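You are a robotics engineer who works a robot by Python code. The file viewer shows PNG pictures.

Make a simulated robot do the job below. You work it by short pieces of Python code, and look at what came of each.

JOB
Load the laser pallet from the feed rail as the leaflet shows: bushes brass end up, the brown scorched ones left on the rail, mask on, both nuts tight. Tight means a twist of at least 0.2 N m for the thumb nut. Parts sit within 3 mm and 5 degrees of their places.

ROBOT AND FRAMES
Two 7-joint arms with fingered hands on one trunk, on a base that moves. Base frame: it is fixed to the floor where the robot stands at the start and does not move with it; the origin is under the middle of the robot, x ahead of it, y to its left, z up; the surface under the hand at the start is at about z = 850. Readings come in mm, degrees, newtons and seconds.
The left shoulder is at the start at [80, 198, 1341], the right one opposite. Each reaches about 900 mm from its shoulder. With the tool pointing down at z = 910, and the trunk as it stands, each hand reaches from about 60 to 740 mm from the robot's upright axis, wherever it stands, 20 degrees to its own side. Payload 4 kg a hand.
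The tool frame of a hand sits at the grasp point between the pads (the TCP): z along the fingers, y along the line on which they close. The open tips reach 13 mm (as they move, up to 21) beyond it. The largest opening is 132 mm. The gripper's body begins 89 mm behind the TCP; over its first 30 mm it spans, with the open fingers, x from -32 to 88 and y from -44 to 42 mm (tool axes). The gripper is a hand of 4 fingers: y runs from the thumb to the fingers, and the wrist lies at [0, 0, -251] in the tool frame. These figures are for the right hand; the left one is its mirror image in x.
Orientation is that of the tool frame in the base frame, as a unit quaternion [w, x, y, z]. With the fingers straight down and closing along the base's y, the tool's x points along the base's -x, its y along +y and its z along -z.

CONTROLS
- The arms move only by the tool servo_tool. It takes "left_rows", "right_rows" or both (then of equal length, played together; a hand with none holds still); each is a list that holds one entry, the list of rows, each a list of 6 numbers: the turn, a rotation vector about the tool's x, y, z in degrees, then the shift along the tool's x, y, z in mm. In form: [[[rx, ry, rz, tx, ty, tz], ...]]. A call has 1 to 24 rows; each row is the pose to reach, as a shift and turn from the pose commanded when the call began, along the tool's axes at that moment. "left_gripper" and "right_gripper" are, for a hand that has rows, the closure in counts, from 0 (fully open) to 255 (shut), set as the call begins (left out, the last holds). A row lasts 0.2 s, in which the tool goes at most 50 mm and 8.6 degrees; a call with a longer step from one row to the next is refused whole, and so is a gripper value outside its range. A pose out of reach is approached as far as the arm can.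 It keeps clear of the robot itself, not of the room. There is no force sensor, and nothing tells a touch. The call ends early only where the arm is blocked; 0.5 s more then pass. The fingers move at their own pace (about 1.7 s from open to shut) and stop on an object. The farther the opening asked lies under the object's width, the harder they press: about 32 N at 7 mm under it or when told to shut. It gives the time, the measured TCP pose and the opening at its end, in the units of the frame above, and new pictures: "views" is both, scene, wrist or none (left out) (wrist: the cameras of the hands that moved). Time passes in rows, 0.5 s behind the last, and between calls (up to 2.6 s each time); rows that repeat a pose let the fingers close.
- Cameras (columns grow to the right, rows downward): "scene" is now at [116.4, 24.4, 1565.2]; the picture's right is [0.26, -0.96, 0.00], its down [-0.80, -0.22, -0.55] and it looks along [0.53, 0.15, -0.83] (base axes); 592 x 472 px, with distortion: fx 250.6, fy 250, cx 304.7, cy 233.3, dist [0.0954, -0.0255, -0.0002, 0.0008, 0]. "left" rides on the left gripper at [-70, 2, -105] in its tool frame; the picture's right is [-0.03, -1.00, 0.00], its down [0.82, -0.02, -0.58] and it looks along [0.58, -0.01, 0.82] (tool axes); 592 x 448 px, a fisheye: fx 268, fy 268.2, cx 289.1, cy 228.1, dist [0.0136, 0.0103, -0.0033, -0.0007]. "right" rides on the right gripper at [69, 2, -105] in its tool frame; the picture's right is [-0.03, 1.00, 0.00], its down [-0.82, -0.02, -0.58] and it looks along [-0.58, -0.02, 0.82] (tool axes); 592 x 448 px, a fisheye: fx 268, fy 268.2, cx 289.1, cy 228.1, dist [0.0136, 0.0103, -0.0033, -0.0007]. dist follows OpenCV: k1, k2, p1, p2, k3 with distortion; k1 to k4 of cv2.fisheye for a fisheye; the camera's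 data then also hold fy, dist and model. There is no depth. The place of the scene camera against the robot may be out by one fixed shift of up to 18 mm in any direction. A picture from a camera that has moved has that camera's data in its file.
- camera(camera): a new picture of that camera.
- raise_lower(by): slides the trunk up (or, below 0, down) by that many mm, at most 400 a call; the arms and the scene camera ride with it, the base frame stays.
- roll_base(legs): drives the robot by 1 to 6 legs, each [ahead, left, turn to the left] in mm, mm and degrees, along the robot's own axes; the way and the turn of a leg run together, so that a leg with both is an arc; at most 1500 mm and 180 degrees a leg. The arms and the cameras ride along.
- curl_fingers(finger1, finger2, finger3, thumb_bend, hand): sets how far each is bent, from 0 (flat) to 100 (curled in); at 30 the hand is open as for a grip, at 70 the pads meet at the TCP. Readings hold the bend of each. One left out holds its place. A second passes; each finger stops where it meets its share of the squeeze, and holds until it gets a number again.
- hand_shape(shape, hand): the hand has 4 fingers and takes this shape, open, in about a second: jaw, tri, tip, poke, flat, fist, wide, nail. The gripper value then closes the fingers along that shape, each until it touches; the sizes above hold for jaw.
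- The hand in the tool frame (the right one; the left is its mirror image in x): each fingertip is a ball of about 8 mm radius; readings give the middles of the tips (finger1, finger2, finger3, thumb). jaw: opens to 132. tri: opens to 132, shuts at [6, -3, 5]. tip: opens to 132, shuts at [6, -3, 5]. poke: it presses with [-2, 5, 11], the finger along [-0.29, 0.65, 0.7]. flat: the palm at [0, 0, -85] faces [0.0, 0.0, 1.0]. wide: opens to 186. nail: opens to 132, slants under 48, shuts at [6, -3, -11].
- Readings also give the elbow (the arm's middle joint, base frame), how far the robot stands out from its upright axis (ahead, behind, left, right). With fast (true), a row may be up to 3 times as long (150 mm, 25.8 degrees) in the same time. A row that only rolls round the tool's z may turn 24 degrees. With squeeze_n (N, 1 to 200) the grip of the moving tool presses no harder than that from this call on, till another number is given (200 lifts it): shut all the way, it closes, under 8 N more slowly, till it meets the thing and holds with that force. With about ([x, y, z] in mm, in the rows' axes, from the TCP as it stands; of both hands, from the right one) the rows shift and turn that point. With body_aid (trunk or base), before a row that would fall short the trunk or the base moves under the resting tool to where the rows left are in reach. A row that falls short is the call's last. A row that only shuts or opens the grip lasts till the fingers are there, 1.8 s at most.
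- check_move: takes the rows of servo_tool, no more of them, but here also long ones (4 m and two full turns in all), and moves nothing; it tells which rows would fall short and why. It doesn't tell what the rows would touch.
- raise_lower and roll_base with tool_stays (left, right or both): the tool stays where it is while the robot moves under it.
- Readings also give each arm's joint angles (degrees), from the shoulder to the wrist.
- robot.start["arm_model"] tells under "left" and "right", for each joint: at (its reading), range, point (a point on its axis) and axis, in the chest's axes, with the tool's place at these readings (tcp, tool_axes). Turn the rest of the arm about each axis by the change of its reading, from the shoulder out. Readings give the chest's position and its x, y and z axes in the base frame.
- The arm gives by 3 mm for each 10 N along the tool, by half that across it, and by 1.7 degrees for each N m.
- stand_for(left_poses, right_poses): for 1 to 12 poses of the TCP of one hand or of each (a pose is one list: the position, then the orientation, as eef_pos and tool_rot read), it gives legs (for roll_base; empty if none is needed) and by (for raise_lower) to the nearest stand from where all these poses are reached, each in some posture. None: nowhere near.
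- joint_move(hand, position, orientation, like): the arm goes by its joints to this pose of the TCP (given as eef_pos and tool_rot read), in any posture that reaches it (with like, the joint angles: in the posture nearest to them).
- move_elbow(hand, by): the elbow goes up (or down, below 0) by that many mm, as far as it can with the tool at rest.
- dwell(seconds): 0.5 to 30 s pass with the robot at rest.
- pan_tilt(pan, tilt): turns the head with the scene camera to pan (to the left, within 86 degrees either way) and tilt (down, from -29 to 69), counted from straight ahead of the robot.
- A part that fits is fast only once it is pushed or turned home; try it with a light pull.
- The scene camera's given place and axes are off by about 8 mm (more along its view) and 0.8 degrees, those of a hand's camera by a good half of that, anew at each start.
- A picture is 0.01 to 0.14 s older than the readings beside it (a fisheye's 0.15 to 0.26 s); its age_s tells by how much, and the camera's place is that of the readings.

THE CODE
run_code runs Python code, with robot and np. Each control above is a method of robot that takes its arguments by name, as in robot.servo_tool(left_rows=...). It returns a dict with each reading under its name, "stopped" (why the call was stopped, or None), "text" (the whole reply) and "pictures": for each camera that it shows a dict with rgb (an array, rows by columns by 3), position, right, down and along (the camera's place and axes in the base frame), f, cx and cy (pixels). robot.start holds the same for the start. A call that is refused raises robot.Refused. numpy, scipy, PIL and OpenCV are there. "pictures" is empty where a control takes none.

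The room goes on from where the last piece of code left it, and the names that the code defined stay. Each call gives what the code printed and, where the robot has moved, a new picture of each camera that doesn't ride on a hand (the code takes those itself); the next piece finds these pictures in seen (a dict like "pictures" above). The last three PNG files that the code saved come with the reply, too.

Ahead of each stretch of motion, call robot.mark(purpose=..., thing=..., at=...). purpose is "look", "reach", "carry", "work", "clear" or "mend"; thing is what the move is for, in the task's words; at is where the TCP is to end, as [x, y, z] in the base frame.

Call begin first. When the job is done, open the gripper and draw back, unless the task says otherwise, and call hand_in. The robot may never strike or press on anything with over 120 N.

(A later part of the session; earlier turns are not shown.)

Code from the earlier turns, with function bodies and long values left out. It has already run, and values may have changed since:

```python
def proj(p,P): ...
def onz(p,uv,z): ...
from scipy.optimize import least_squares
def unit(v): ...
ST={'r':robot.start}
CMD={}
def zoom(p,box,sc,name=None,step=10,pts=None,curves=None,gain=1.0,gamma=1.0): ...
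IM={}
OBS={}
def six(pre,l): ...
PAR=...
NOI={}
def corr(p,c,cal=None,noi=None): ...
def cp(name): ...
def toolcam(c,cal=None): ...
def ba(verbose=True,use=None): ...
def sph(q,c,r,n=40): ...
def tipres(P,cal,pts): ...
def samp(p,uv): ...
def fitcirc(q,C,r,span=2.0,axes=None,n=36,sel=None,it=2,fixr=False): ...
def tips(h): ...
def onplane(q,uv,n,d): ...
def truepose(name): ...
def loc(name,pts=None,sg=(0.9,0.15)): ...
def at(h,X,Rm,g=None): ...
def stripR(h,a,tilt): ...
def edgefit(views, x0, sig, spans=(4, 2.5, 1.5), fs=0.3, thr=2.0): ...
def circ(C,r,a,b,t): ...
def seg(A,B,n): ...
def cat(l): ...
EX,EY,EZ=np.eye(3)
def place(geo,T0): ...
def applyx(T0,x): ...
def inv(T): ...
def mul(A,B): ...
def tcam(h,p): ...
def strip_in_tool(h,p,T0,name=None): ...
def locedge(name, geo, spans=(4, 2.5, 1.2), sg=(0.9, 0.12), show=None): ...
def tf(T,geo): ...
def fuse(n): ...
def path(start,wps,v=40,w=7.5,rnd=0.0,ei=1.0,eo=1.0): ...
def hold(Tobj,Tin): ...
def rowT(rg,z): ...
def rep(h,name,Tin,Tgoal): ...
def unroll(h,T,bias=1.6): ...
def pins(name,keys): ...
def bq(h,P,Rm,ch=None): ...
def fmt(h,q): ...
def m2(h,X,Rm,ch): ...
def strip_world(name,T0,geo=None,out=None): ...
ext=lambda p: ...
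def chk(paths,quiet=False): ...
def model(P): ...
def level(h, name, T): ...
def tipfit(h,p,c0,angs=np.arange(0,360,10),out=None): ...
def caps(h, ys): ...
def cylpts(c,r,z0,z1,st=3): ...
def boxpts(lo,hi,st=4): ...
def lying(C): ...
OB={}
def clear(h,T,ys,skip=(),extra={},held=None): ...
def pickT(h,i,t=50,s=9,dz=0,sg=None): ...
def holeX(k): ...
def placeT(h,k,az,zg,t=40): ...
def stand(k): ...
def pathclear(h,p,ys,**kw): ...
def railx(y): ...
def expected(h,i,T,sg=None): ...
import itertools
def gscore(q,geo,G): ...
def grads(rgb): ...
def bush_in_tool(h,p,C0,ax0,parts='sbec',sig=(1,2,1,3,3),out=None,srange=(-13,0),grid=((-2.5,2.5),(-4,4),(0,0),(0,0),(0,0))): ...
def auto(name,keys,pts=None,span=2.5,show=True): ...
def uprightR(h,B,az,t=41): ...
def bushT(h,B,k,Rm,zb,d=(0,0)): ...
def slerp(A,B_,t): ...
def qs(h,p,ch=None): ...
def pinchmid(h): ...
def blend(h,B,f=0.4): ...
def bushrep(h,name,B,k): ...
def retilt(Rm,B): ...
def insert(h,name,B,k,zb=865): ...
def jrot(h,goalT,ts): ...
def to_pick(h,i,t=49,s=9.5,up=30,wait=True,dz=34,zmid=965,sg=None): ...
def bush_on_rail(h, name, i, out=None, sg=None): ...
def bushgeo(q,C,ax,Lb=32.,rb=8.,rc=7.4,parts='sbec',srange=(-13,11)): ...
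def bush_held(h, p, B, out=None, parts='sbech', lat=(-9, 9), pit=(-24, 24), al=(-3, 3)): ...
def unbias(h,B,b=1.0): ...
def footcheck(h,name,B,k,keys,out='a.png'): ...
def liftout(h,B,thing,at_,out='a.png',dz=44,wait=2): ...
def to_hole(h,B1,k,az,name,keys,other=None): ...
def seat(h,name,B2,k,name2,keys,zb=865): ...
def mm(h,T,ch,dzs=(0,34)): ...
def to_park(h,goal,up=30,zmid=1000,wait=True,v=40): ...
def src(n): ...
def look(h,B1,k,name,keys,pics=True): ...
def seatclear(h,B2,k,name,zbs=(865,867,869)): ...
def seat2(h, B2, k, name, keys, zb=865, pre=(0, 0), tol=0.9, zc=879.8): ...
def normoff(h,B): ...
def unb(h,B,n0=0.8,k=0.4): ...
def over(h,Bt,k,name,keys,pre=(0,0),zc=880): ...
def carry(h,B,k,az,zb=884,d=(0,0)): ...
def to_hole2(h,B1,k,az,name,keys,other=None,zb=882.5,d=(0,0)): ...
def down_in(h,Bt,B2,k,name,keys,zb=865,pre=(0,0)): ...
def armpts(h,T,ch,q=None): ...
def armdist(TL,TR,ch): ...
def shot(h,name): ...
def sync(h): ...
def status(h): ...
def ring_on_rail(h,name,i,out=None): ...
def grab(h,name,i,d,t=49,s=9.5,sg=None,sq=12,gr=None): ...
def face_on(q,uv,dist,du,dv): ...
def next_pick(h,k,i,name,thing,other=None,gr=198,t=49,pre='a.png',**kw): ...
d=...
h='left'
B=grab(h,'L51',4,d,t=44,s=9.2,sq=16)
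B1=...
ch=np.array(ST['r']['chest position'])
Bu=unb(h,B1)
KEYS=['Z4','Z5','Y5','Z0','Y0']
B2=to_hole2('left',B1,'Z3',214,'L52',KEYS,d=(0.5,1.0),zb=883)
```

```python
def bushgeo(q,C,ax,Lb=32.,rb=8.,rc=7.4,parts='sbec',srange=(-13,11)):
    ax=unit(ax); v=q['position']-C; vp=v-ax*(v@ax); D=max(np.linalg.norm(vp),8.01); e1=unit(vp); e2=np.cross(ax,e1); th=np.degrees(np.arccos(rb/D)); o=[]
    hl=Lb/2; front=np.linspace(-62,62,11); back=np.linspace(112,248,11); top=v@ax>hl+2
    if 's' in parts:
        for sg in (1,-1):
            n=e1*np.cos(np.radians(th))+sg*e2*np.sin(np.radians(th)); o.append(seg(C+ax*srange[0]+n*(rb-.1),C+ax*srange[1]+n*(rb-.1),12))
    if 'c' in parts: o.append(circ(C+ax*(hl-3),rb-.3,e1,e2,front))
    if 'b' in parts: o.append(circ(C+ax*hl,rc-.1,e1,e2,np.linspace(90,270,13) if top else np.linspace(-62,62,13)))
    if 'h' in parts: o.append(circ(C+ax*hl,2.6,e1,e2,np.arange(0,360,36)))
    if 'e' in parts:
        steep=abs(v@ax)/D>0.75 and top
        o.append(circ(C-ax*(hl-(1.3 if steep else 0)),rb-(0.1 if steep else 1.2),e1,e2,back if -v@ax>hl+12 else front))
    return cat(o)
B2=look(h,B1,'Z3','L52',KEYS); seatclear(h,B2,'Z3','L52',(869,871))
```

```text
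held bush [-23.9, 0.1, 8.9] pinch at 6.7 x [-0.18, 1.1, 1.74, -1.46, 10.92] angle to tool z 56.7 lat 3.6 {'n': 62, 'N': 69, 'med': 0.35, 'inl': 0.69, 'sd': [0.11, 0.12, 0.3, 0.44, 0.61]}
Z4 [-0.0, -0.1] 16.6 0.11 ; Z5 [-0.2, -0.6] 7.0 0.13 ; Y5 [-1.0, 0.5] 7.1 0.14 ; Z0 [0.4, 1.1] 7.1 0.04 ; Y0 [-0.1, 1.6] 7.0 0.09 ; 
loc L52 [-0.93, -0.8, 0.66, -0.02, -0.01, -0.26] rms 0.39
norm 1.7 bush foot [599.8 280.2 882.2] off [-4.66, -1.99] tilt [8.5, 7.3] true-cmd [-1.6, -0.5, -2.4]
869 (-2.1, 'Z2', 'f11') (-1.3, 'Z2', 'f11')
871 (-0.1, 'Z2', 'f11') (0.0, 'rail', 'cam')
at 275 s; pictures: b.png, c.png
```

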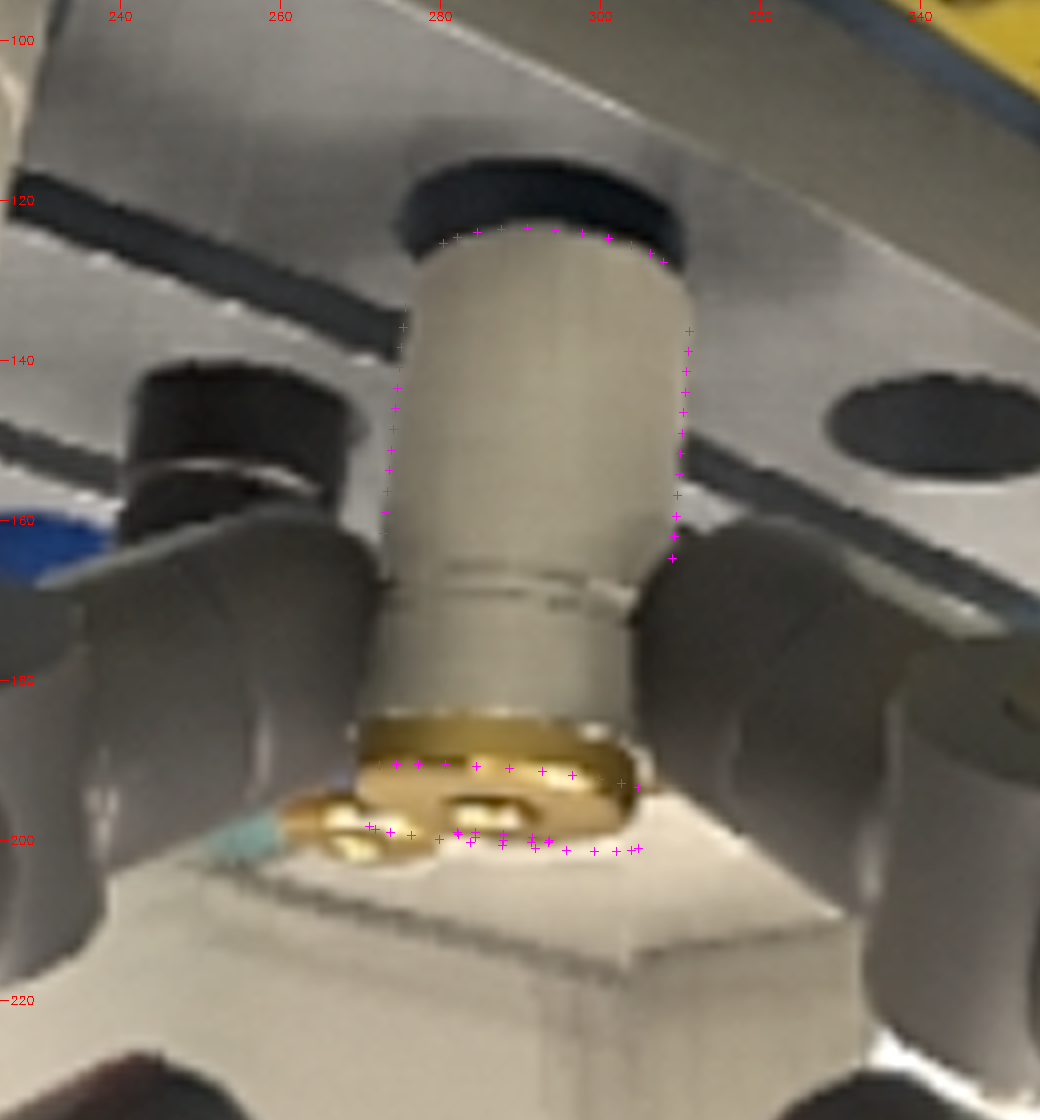

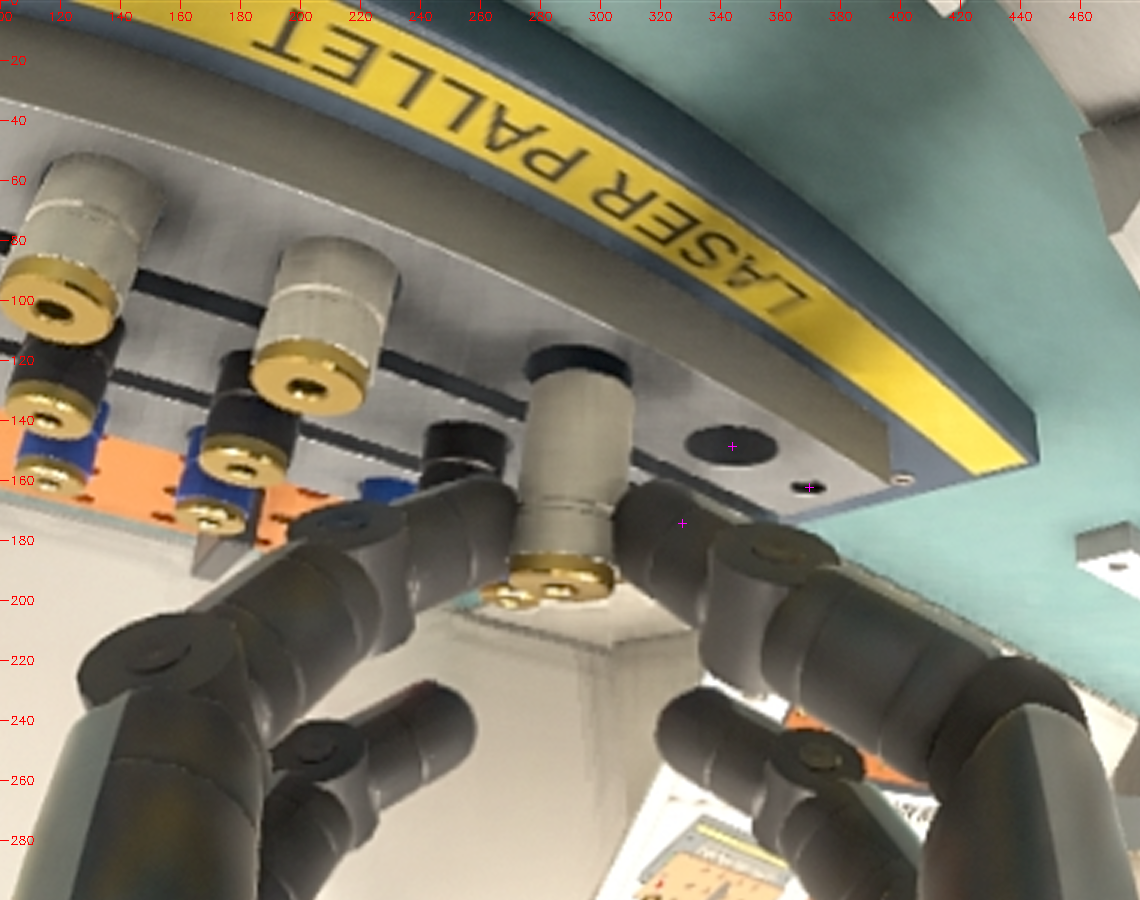

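```python
pp=IM['L52']['p']; OBS['L52'].pop('Y5',None); loc('L52',sg=(2,.15))
B2=bush_held(h,pp,B1,'b.png',lat=(0,0),pit=(0,0),al=(0,0)); print(normoff(h,B2)); Bt=unb(h,((B2[0]+B1[0])/2,unit(B2[1]+B1[1])),n0=0.9); bushrep(h,'L52',Bt,'Z3'); seatclear(h,B2,'Z3','L52',(869,871))
T=bushT(h,Bt,'Z3',retilt(truepose('L52')[1],Bt),871); print(clear(h,T,[14,23,23,13],skip=[k for k in OB if k!='rail' and k[0]!='b']))
qq=cp('L52'); zoom(pp,(240,90,380,180),8,'a.png',10,pts=proj(qq,np.vstack([circ(model(PAR)[k],8.6,np.array([1.,0,0]),EY,np.arange(0,360,20))[0] for k in ('Z3','Z4')])));
```

```text
loc L52 [-1.08, -0.88, 0.72, 0.04, -0.04, -0.14] rms 0.19
held bush [-23.9, 0.2, 10.8] pinch at 7.9 x [0.26, -0.15, 1.98, 0.37, 1.24] angle to tool z 47.0 lat 5.5 {'n': 61, 'N': 69, 'med': 0.24, 'inl': 0.89, 'sd': [0.05, 0.11, 0.28, 0.21, 0.38]}
(1.982136668021483, 0.9299335780689464)
bush foot [602.9 282.6 880.6] off [-1.51, 0.41] tilt [0.8, 0.2] true-cmd [-1.8, -0.6, -2.4]
869 (2.5, 'Z2', 'f11') (3.2, 'Z2', 'f12')
871 (4.4, 'Z2', 'f11') (4.7, 'Z2', 'f12')
(15.9, 'rail', 'cam')
at 275 s; pictures: b.png, a.png
```

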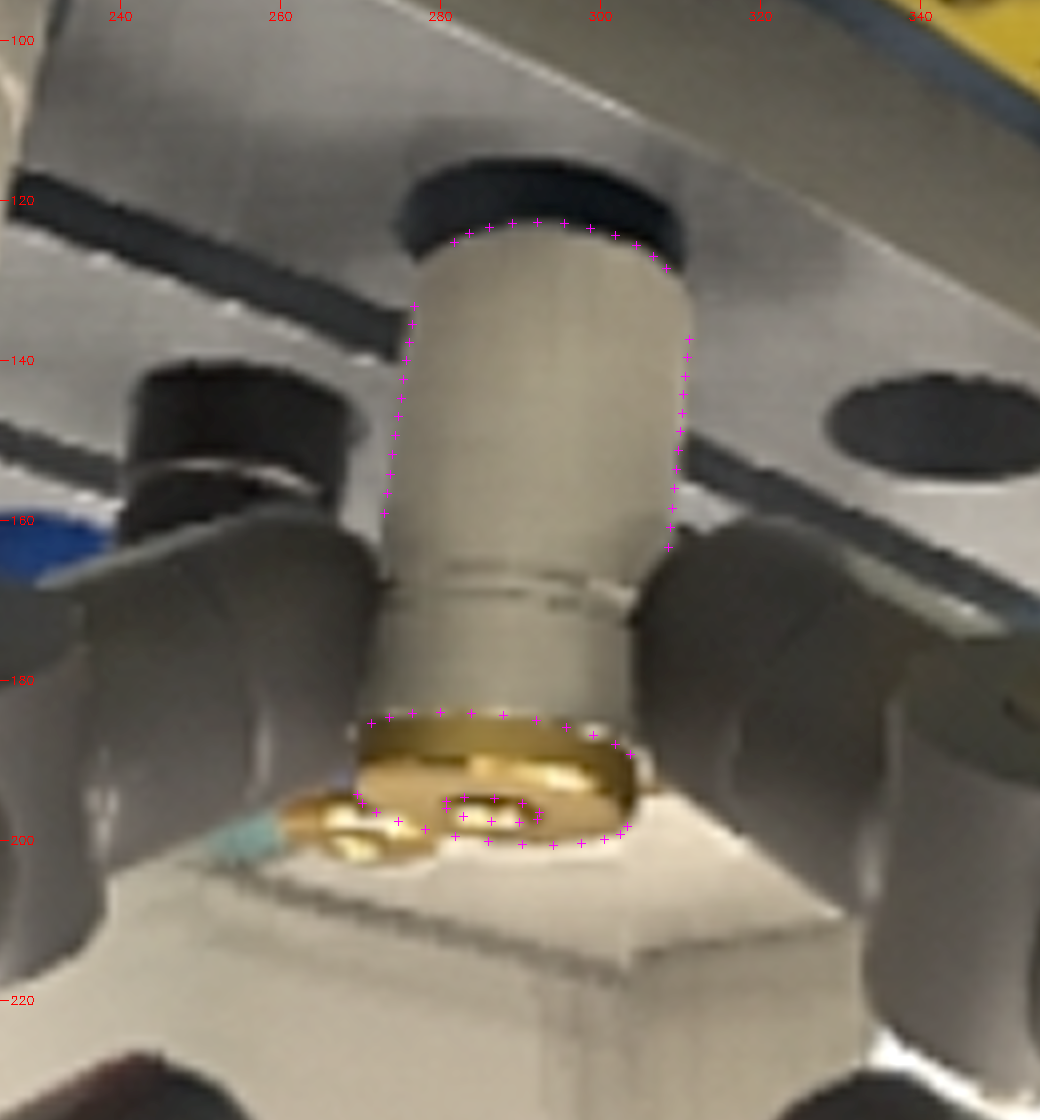

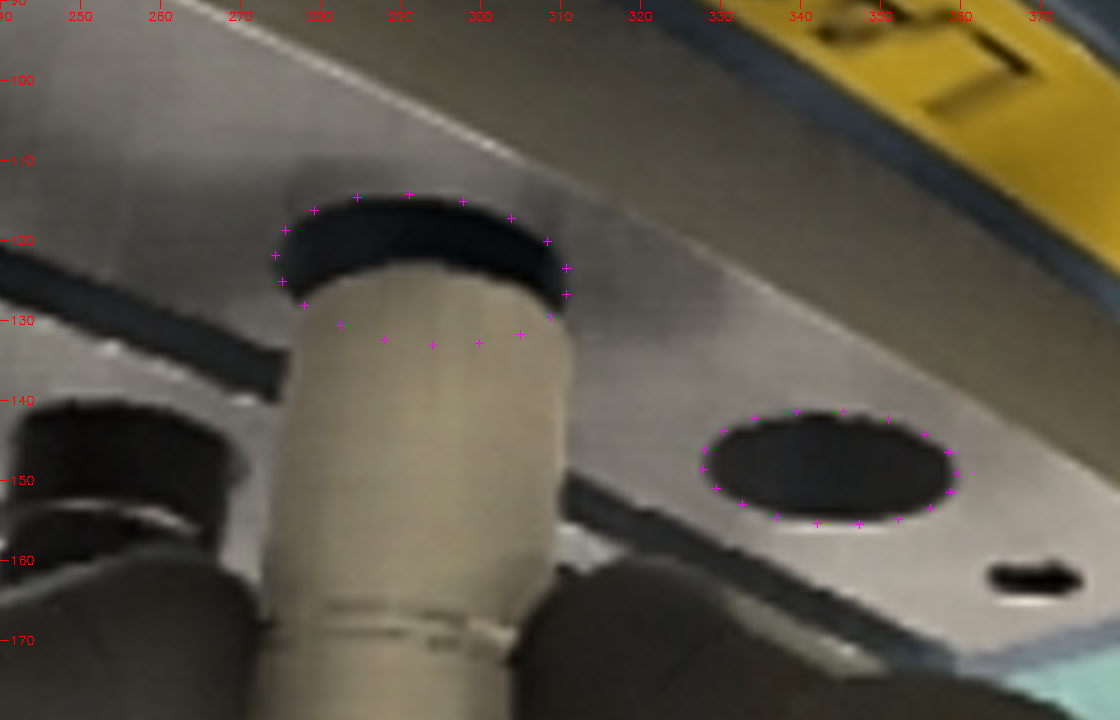

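```python
down_in(h,Bt,B2,'Z3','L52',['Z4','Z5','Z0','Y0'],zb=870,pre=(-0.3,0.1))
```

```text
bush foot [602.9 282.6 880.6] off [-1.51, 0.41] tilt [0.8, 0.2] true-cmd [-1.8, -0.6, -2.4]
left t 276.1 P [612.8 290.9 909.1] err [ 2.   1.2 -1.1] rot err [ 0.1 -0.   0.1] gap 11.0 q [-61.1  25.1   3.9  57.2  99.5 106.2 156.8] stopped None
loc L52s [-1.44, -0.89, 1.51, 0.03, -0.01, -0.15] rms 0.22
bush foot [604.9 283.1 870.8] off [0.53, 0.9] tilt [-0.0, -0.2] true-cmd [0.8, 0.7, 0.8]
at 276 s; pictures: scene, a.png
```

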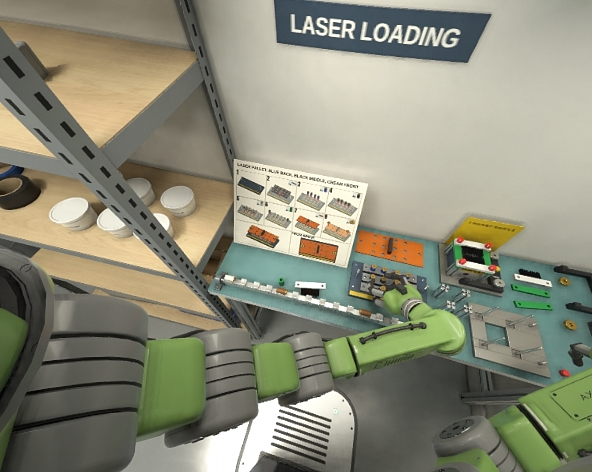

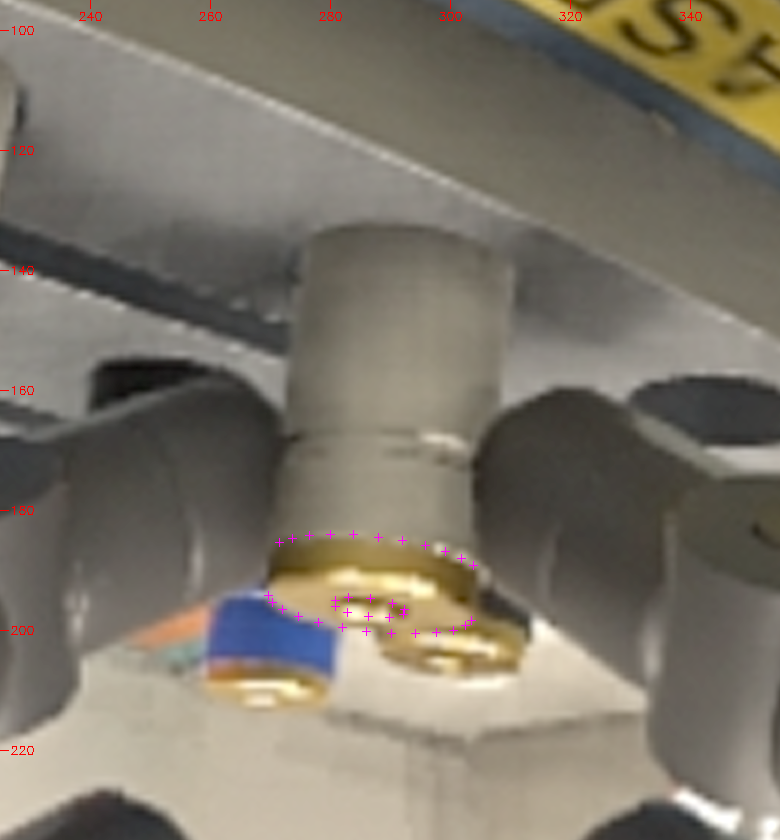

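```python
h='left'
d=next_pick(h,'Z3',1,'L53','cream bush',t=51)
print(clear(h,pickT(h,1,51,9.6),[23]*4,skip=('b1',)))
```

```text
margins [14, 17, 21, 28, 39, 44, 42, 40, 38, 36, 34, 33, 32, 31, 30, 30, 31, 31, 32, 31, 32, 33, 32, 35, 36, 36, 36] q5 [100, 95, 90, 87, 84, 82, 82, 83, 85] q7 [157, 141, 113, 83, 53, 23, -5, -30, -33]
least clearance (12.6, 'rail', 'f32') row 23 of 25
left t 282.2 P [518.9 728.5 922.9] err [ 0.8  0.7 -1.2] rot err [-0.1 -0.1 -0.2] gap 30.7 q [-17.8 -29.3  49.2  67.6  85.5 127.5 -32.1] stopped None
bush in tool [1.54, -0.17, 33.58] shift(lat,along,norm) tilt(lat,pitch) [-0.73, -0.42, 0.02, 0.01, 0.05] {'n': 32, 'N': 34, 'med': 0.23, 'inl': 0.97, 'sd': [0.09, 0.06, 0.1, 0.1, 0.12]}
bush offset [0.74, 0.42, -0.01] true-cmd [0.4, 1.2, -1.7]
(6.3, 'rail', 'f32')
at 282 s; pictures: scene, a.png
```

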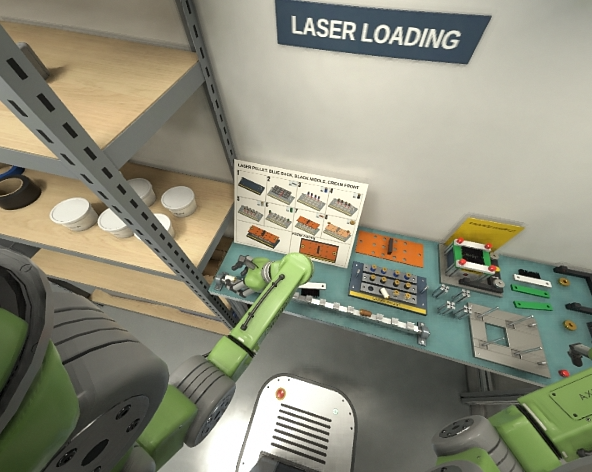

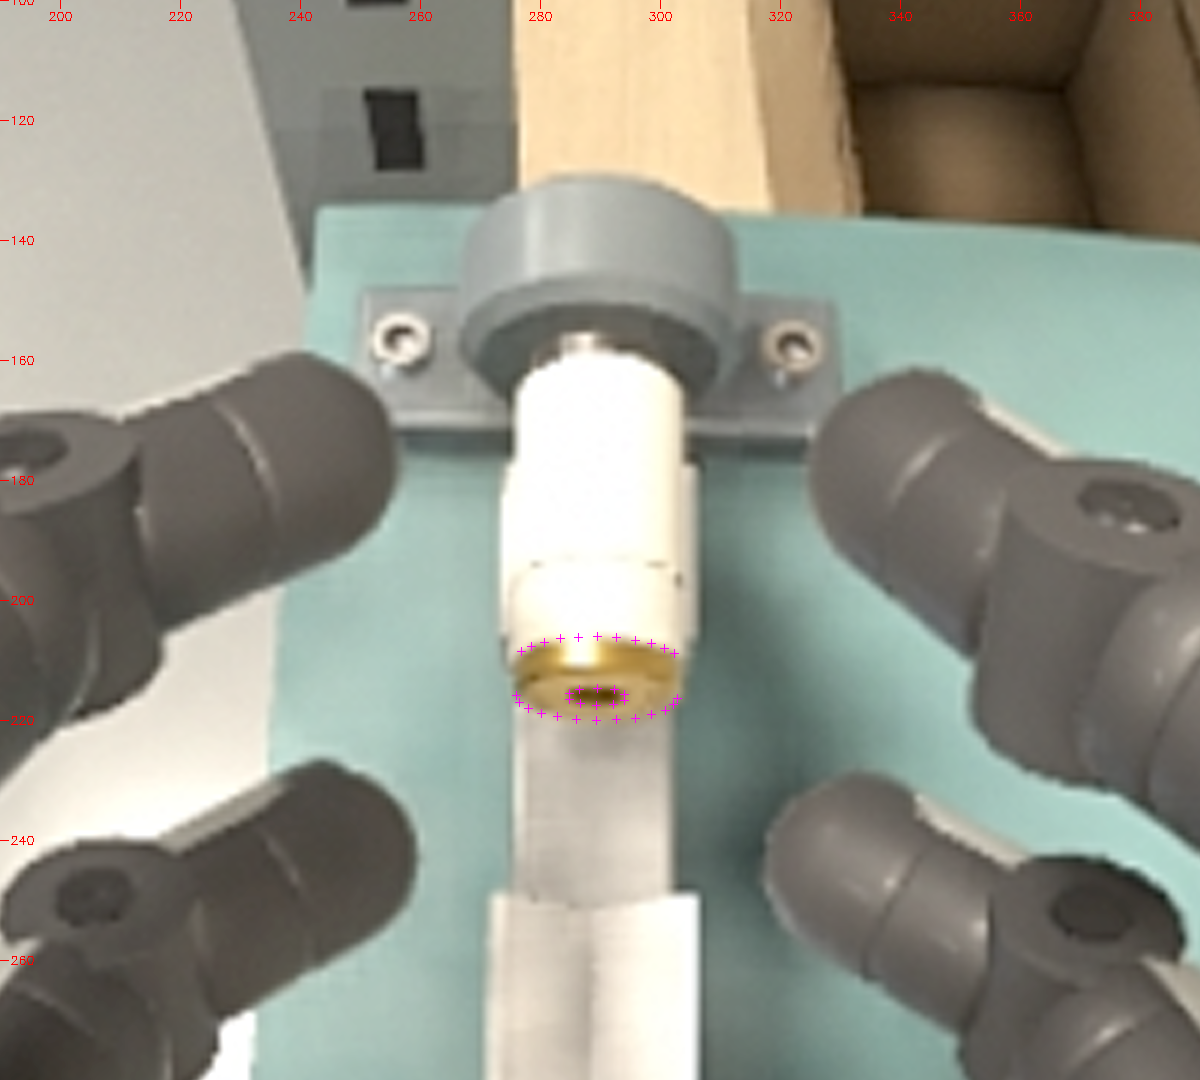

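```python
sc=robot.camera(camera='scene')['pictures']['scene']; zoom(sc,(340,250,440,325),11,'a.png',10)
pp=shot('right','R54'); zoom(pp,(40,280,160,448),6,'b.png',10)
```

```text
at 282 s; pictures: a.png, b.png
```

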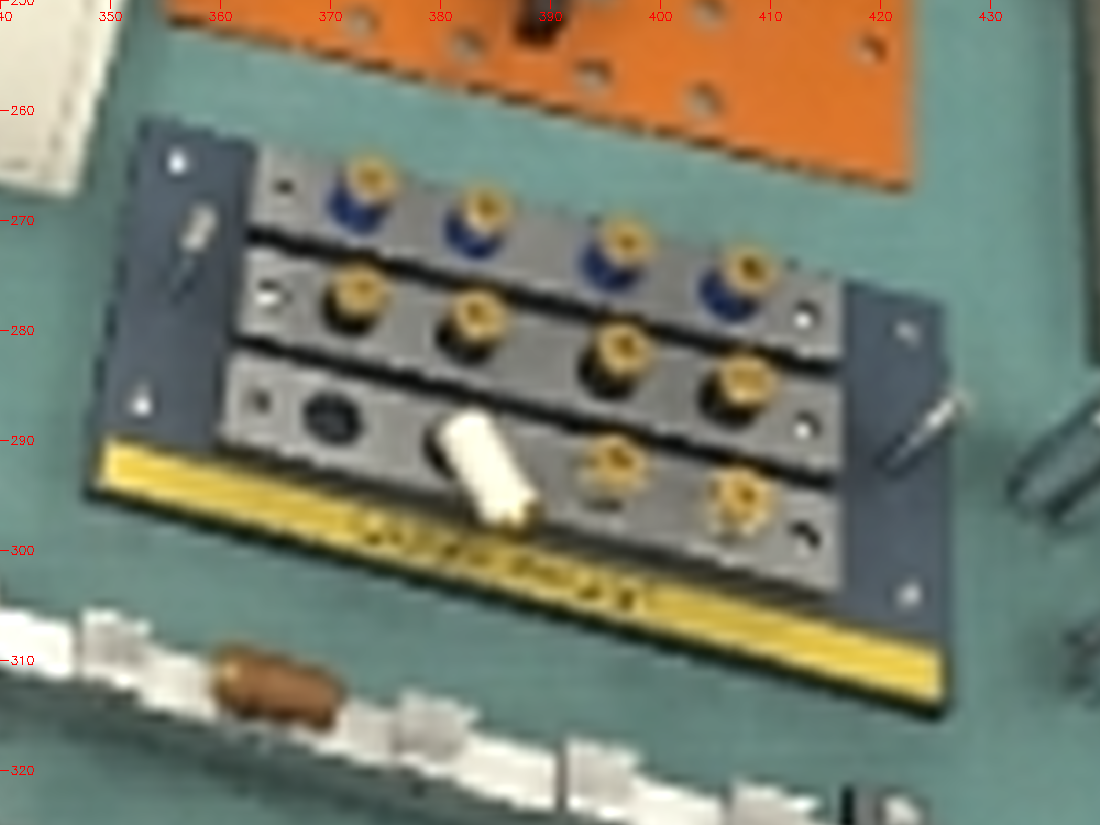

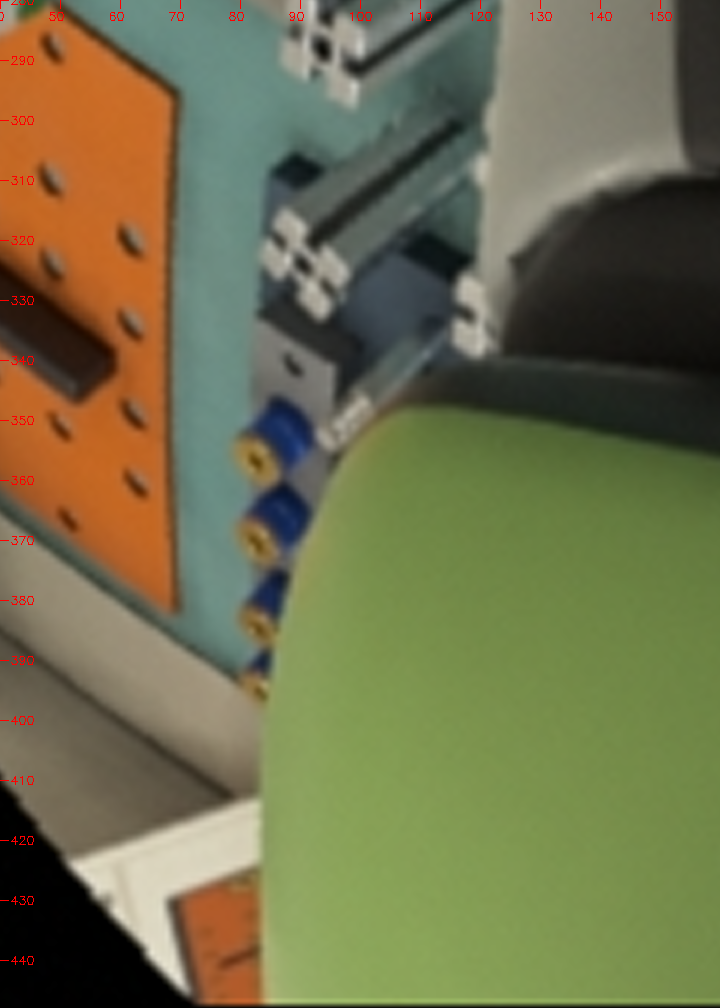

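```python
def cylax(C,ax,r=8,L=32):
    ax=unit(ax); a=unit(np.cross(ax,EZ)); b=np.cross(ax,a); t=np.linspace(0,2*np.pi,24,endpoint=False)
    return np.array([C+ax*s+r*(a*np.cos(u)+b*np.sin(u)) for s in np.linspace(-L/2,L/2,12) for u in t])
scq=corr(sc,'scene')
for k,uv in (('Z2',(396.3,291.9)),('Y3',(383.3,278.3)),('Y4',(372.7,276.0))): print(k,onz(scq,uv,894.8),holeX(k))
print('Z4',onz(scq,(370.2,288.0),876.9),holeX('Z4'))
print('foot',onz(scq,(382.0,289.0),885),'brass',onz(scq,(386.6,296.8),885))
h='left'; B=grab(h,'L53',1,d,t=51,s=9.8,sq=15)
if ST['r'][h+'_finger_gap']<16.5:
    del OB['b1']; B1=liftout(h,B,'cream bush to front strip hole 4',holeX('Z4')+[0,0,890],wait=2,dz=44); print(normoff(h,B1))
```

```text
Traceback (most recent call last):
  File "code152", line 4, in <module>
    scq=corr(sc,'scene')
  File "code16", line 35, in corr
    cal=CAL[c] if cal is None else cal; Rn=camR(p); Rc=Rn@R.from_rotvec(cal[3:],degrees=True).as_matrix(); t=np.array(p['position'])+Rn@cal[:3]
        ~~~^^^
KeyError: 'scene'
at 282 s; pictures: none, as the robot has not moved
```

```python
for k,uv in (('Z2',(396.3,291.9)),('Y3',(383.3,278.3)),('Y4',(372.7,276.0))): print(k,onz(sc,uv,894.8),holeX(k))
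print('Z4',onz(sc,(370.2,288.0),876.9),holeX('Z4'))
print('foot',onz(sc,(382.0,289.0),885),'brass',onz(sc,(386.6,296.8),885))
h='left'; B=grab(h,'L53',1,d,t=51,s=9.8,sq=15)
if ST['r'][h+'_finger_gap']<16.5:
    del OB['b1']; B1=liftout(h,B,'cream bush to front strip hole 4',holeX('Z4')+[0,0,890],wait=2,dz=44); print(normoff(h,B1))
```

```text
Z2 [[597.5 257.  894.8]] [604.2 242.2   0. ]
Y3 [[632.3 298.5 894.8]] [639.8 280.8   0. ]
Y4 [[631.3 331.4 894.8]] [640.1 314.8   0. ]
Z4 [[596.8 331.7 876.9]] [604.6 316.1   0. ]
foot [[599.7 297.3 885. ]] brass [[578.1 281.8 885. ]]
left t 283.7 P [519.6 728.2 890.7] err [0.8 0.3 0.6] rot err [-0.1 -0.1 -0.2] gap 30.7 q [-17.9 -25.4  43.7  64.8  88.9 123.  -25.7] stopped None
[[-18.4, 15.4, 5.9], [-17.7, -15.1, 6.6]] [66.0, 61.0, 61.0, 67.0] 14.7
bush in tool [-24.55, -0.04, 14.6] shift(lat,along,norm) tilt(lat,pitch) [-0.16, -0.62, 0.1, -0.27, 0.6] {'n': 33, 'N': 34, 'med': 0.19, 'inl': 0.94, 'sd': [0.08, 0.14, 0.31, 0.44, 0.44]}
left t 286.7 P [517.5 726.7 936.3] err [-1.3 -1.2  2.2] rot err [0.2 0.  0.2] gap 13.0 q [-18.1 -30.6  51.5  68.4  83.1 130.5 -35.1] stopped None
[[-18.2, 14.0, 5.8], [-18.6, -14.6, 3.3]] 13.0
held bush [-22.6, -0.2, 15.7] pinch at 11.4 x [0.45, 0.3, 2.94, 2.22, -4.63] angle to tool z 35.0 lat 1.9 {'n': 64, 'N': 69, 'med': 0.26, 'inl': 0.91, 'sd': [0.06, 0.18, 0.34, 0.22, 0.31]}
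(2.9288193667906968, 0.830369654902529)
at 287 s; pictures: scene, b.png, a.png
```

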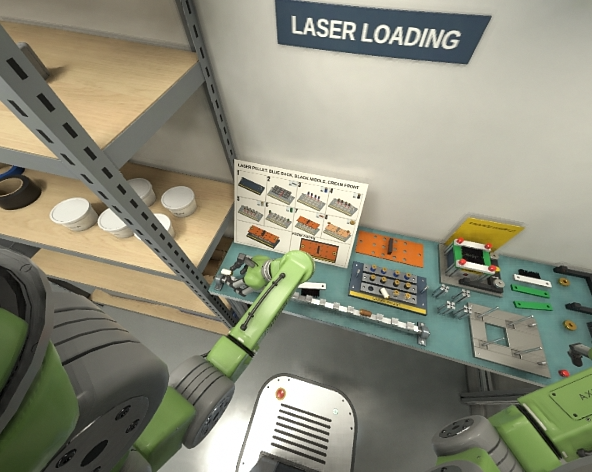

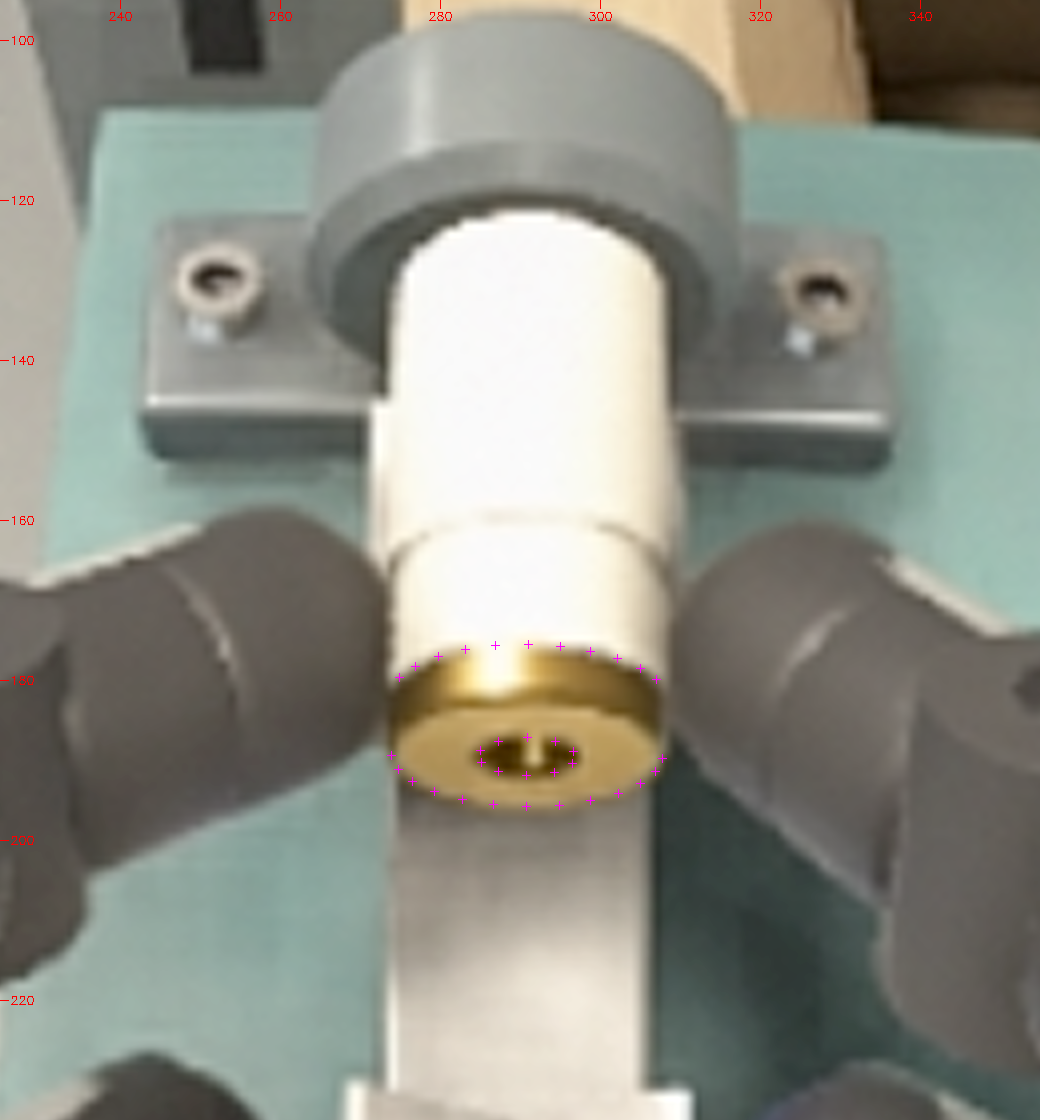

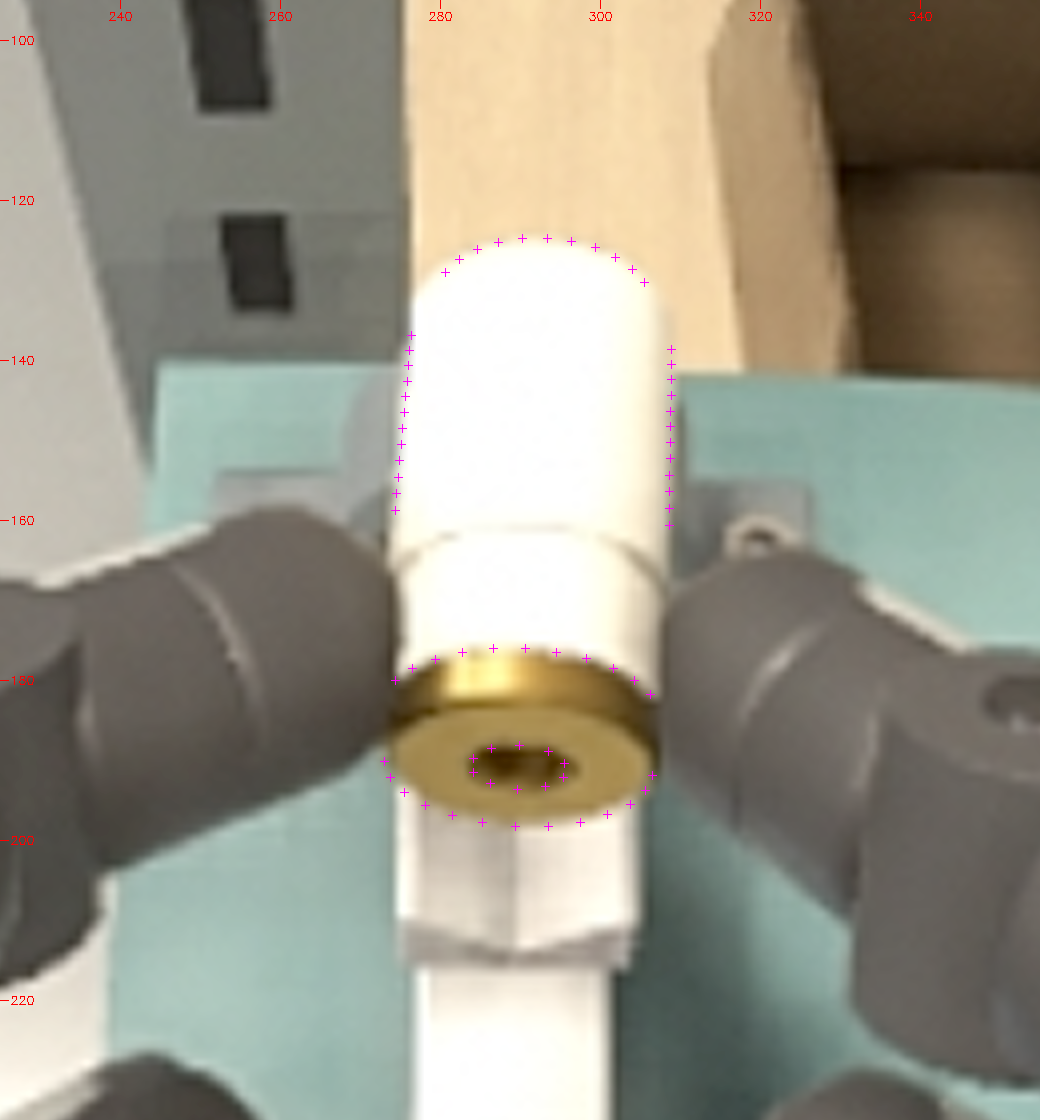

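```python
FB=(np.array([596.6,273.2,884.5]),np.array([np.cos(np.radians(215.7)),np.sin(np.radians(215.7)),0])); OB['Z3']=cylax(*FB)
ch=np.array(ST['r']['chest position']); Bu=unb(h,B1); best=None
for az in (215,220,225,230):
    Rm=uprightR(h,Bu,az); T=bushT(h,Bu,'Z4',Rm,866); print(az,clear(h,T,[14,23,23,14.5]),clear(h,T,[23]*4),mm(h,T,ch,(0,12,40)))
KEYS=['Z5','Y5','Z0','Y0','X5']
B2=to_hole2('left',B1,'Z4',222,'L55',KEYS,d=(1.2,1.2),zb=883.5)
if B2 is not None: seatclear(h,B2,'Z4','L55',(865,867,869))
```

```text
215 (4.8, 'Z3', 'f11') (4.3, 'Z3', 'f12') 26
220 (6.1, 'Z3', 'f11') (6.4, 'Y3', 'f12') 24
225 (6.9, 'stripZ', 'th2') (4.6, 'Y3', 'f11') 21
230 (6.2, 'Y3', 'f11') (3.5, 'Y3', 'f11') 17
margins [34, 33, 30, 29, 29, 29, 29, 28, 27, 29, 30, 32, 33, 35, 37, 39, 41, 40, 31, 27, 27, 27, 27] q5 [85, 84, 87, 88, 93, 99, 104, 105] q7 [-28, -3, 25, 51, 81, 111, 140, 144]
least clearance (16.3, 'Y4', 'f12') row 21 of 23
left t 291.3 P [615.  322.8 924.5] err [ 1.3 -2.5  0.3] rot err [ 0.1 -0.2  0.1] gap 13.0 q [-54.2  24.3   4.2  66.4 104.4 118.7 143.9] stopped None
[[-18.2, 14.0, 5.8], [-19.8, -14.2, 4.1]] 13.0
held bush [-23.8, -0.7, 16.1] pinch at 11.9 x [-0.06, -1.0, 3.4, 0.48, 4.69] angle to tool z 39.7 lat 2.4 {'n': 58, 'N': 69, 'med': 0.24, 'inl': 0.86, 'sd': [0.07, 0.18, 0.3, 0.3, 0.3]}
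Z5 [-0.5, -0.2] 6.9 0.06 ; Y5 [0.7, -0.0] 6.3 0.21 BAD; Z0 [1.6, 5.2] 7.7 0.27 BAD; Y0 [-0.4, -0.1] 7.8 0.13 ; X5 [1.3, 0.8] 6.8 0.16 ; 
loc L55 [0.55, 0.24, -0.13, -0.12, 0.28, -0.01] rms 0.33
norm 3.4 bush foot [605.4 315.  883. ] off [0.86, -1.11] tilt [3.8, 2.8] true-cmd [1.7, -1.1, 0.2]
865 (5.5, 'Z3', 'f11') (5.5, 'Y3', 'f11')
867 (7.2, 'Z3', 'f11') (6.6, 'Y3', 'f12')
869 (8.9, 'Z3', 'f11') (7.7, 'Y3', 'f12')
at 291 s; pictures: scene, b.png, c.png
```

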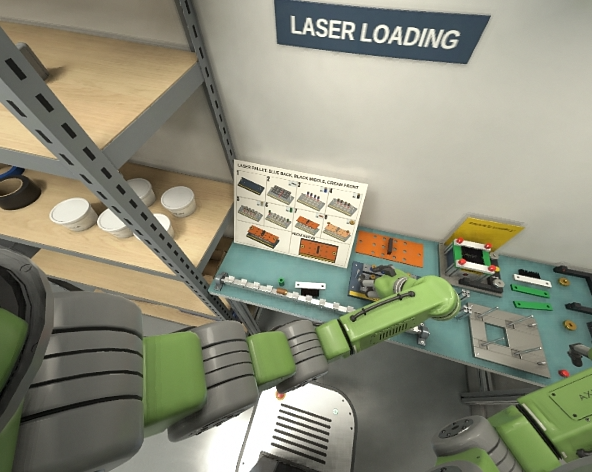

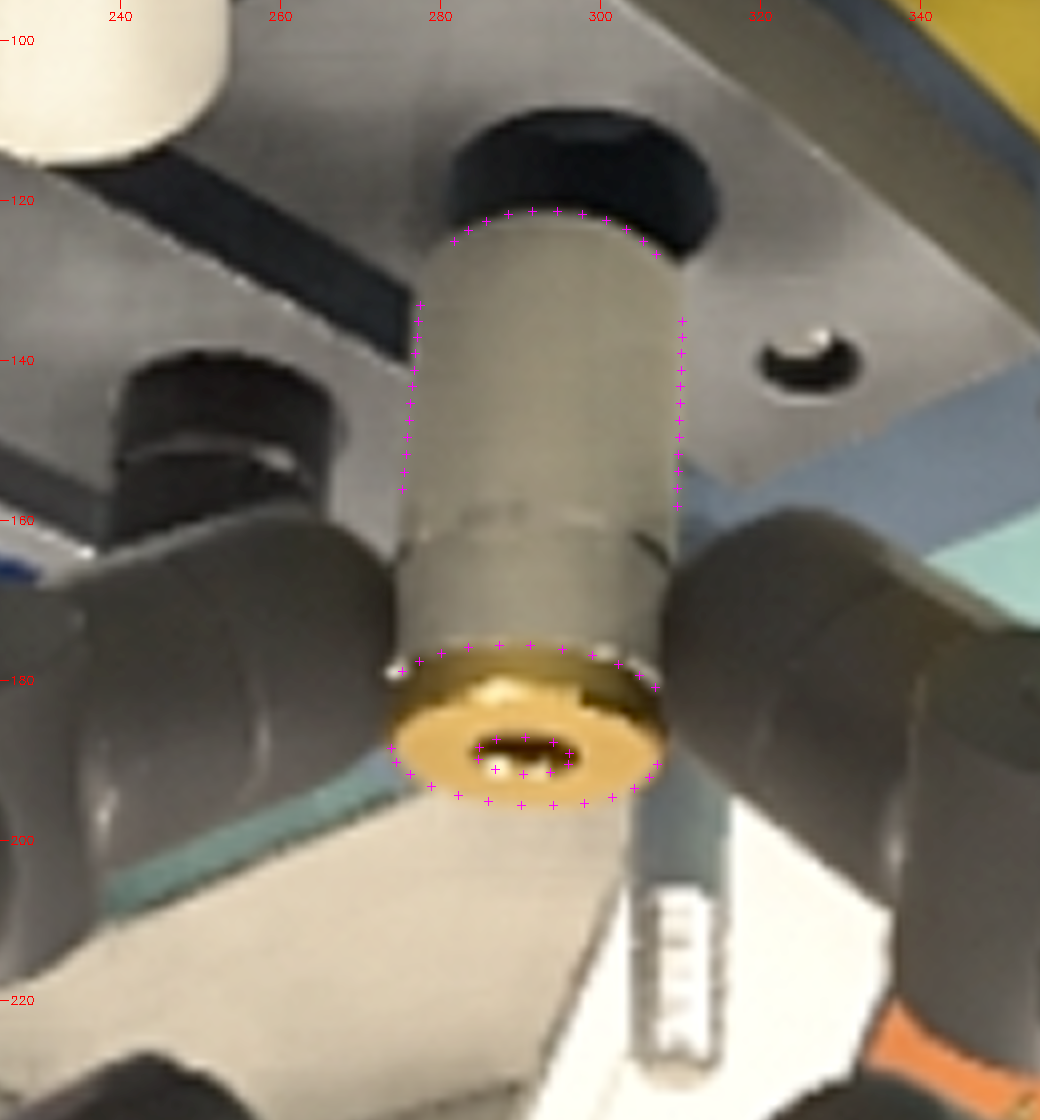

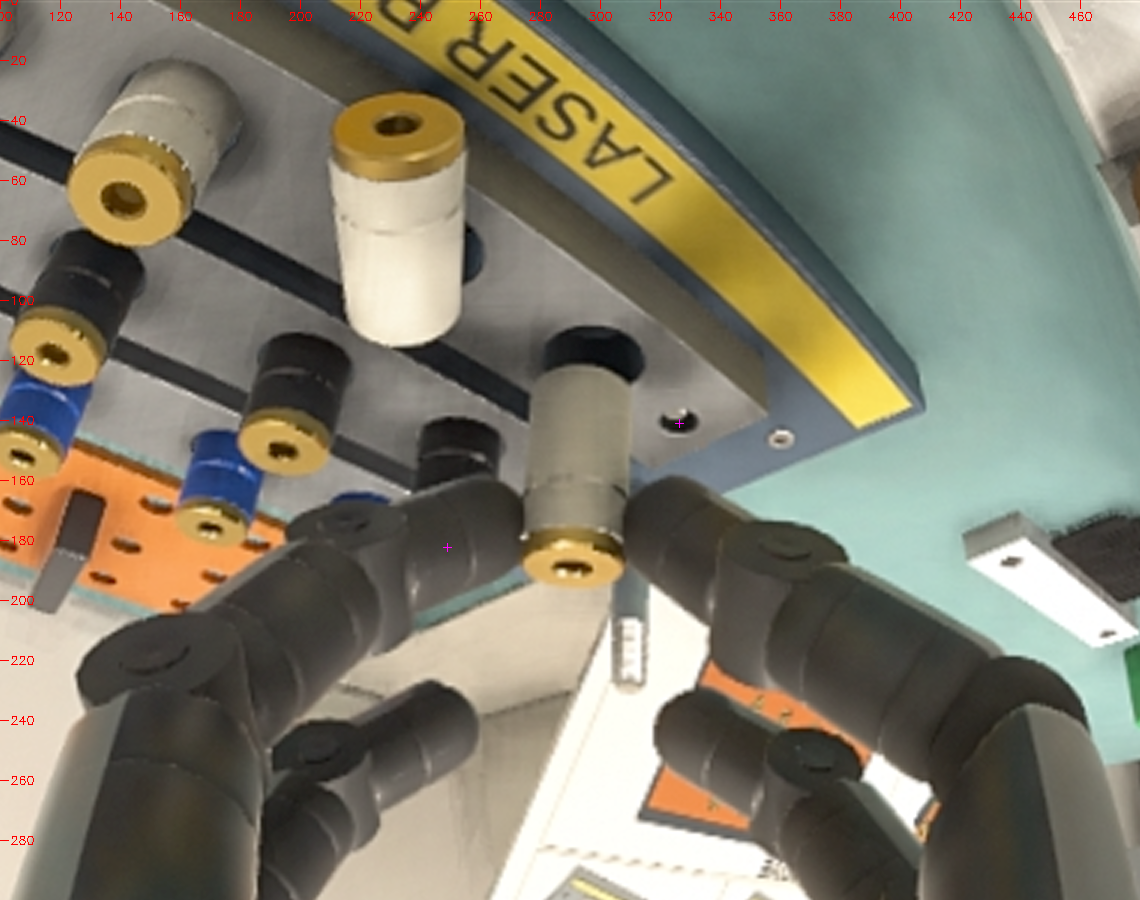

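```python
def top(k): return holeX(k)+[0,0,894.8]
def loc2(name,holes={},tops=(),studs=(),sg=(2,.15),show=True):
    # holes: key -> visible arc (angles) or None; tops: seated bushes' brass faces
    for it in range(2):
        q=cp(name); X=[];U=[];S=[]; rep=[]
        for k,sel in holes.items():
            rr=3.5 if k[-1] in '05' else 8.55; C0=model(PAR)[k]
            C,r_,e=fitcirc(q,C0,rr,2.0 if it==0 else 1.0,sel=sel,it=3,fixr=True); rep.append((k,(C-C0)[:2].round(1).tolist(),round(e,2)))
            if e<0.2: X.append(C0);U.append(proj(q,C)[0]);S.append(0.3)
        for k in tops:
            C0=top(k); C,r_,e=fitcirc(q,C0,2.7,1.3,it=3,fixr=True); rep.append(('t'+k,(C-C0)[:2].round(1).tolist(),round(e,2)))
            if e<0.25: X.append(C0);U.append(proj(q,C)[0]);S.append(0.9)
        X=np.array(X);U=np.array(U);S=np.array(S)[:,None]
        def f(n):
            qq=corr(IM[name]['p'],IM[name]['c'],None,n); return np.r_[((proj(qq,X)-U)/S).ravel(),n[:3]/sg[0],n[3:]/sg[1]]
        so=least_squares(f,np.zeros(6),loss='soft_l1',f_scale=1.5); NOI[name]=so.x
    if show: print(rep)
    print('loc',name,so.x.round(2).tolist(),'rms %.2f'%np.sqrt((so.fun[:-6]**2).mean())); return truepose(name)
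NOI['L55']=np.zeros(6)
loc2('L55',{'Z5':None,'Z4':np.arange(130,300,8)},('Z2','Y2','Y3','X3','X2'))
Bt=unb(h,B2,n0=1.2); bushrep(h,'L55',Bt,'Z4')
qq=cp('L55'); pp=IM['L55']['p']
def fit_lying(qs_,C0,az0,parts='sbech',free_z=0.3):
    def get(x):
        a=np.radians(az0+x[3]); e=np.radians(x[4]); return C0+x[:3],np.array([np.cos(a)*np.cos(e),np.sin(a)*np.cos(e),np.sin(e)])
    views=[(q,(lambda x,q=q:bushgeo(q,*get(x),parts=parts))) for q in qs_]; G=grads(qs_[0]['rgb'])
    x0=np.array(max(itertools.product(np.arange(-5,5.1,.8),np.arange(-5,5.1,.8),[0],np.arange(-8,8.1,2.5),[0]),key=lambda x:gscore(qs_[0],views[0][1](np.array(x)),G)))
    x,info=edgefit(views,x0,(3,3,free_z,5,4),spans=(2.5,1.5)); print(get(x),az0+x[3],x[4],info); return get(x)
FB=fit_lying([qq],np.array([596.6,273.2,884.5]),215.7)
zoom(pp,(190,10,350,170),7,'a.png',10,pts=np.vstack([proj(qq,bushgeo(qq,*FB,parts='sbech')[0])]+[proj(qq,circ(model(PAR)[k],8.6,np.array([1.,0,0]),EY,np.arange(0,360,20))[0]) for k in ('Z3','Z4')]));
```

```text
[('Z5', [-0.1, -0.1], 0.05), ('Z4', [0.0, 0.0], 0.06), ('tZ2', [0.3, -0.2], 0.2), ('tY2', [0.2, 0.2], 0.25), ('tY3', [-0.0, 0.7], 0.12), ('tX3', [0.3, -0.0], 0.2), ('tX2', [-0.3, 0.0], 0.21)]
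loc L55 [0.33, 0.06, 0.01, 0.08, -0.0, -0.08] rms 0.50
bush foot [605.7 315.2 882.8] off [1.11, -0.89] tilt [3.5, 2.6] true-cmd [1.4, -1.3, 0.4]
(array([596.5, 274.2, 884.9]), array([-0.8, -0.6,  0. ])) 215.934793331419 0.35365027518337355 {'n': 69, 'N': 69, 'med': 0.23, 'inl': 0.86, 'sd': [0.13, 0.06, 0.17, 0.17, 0.22]}
at 291 s; pictures: a.png
```

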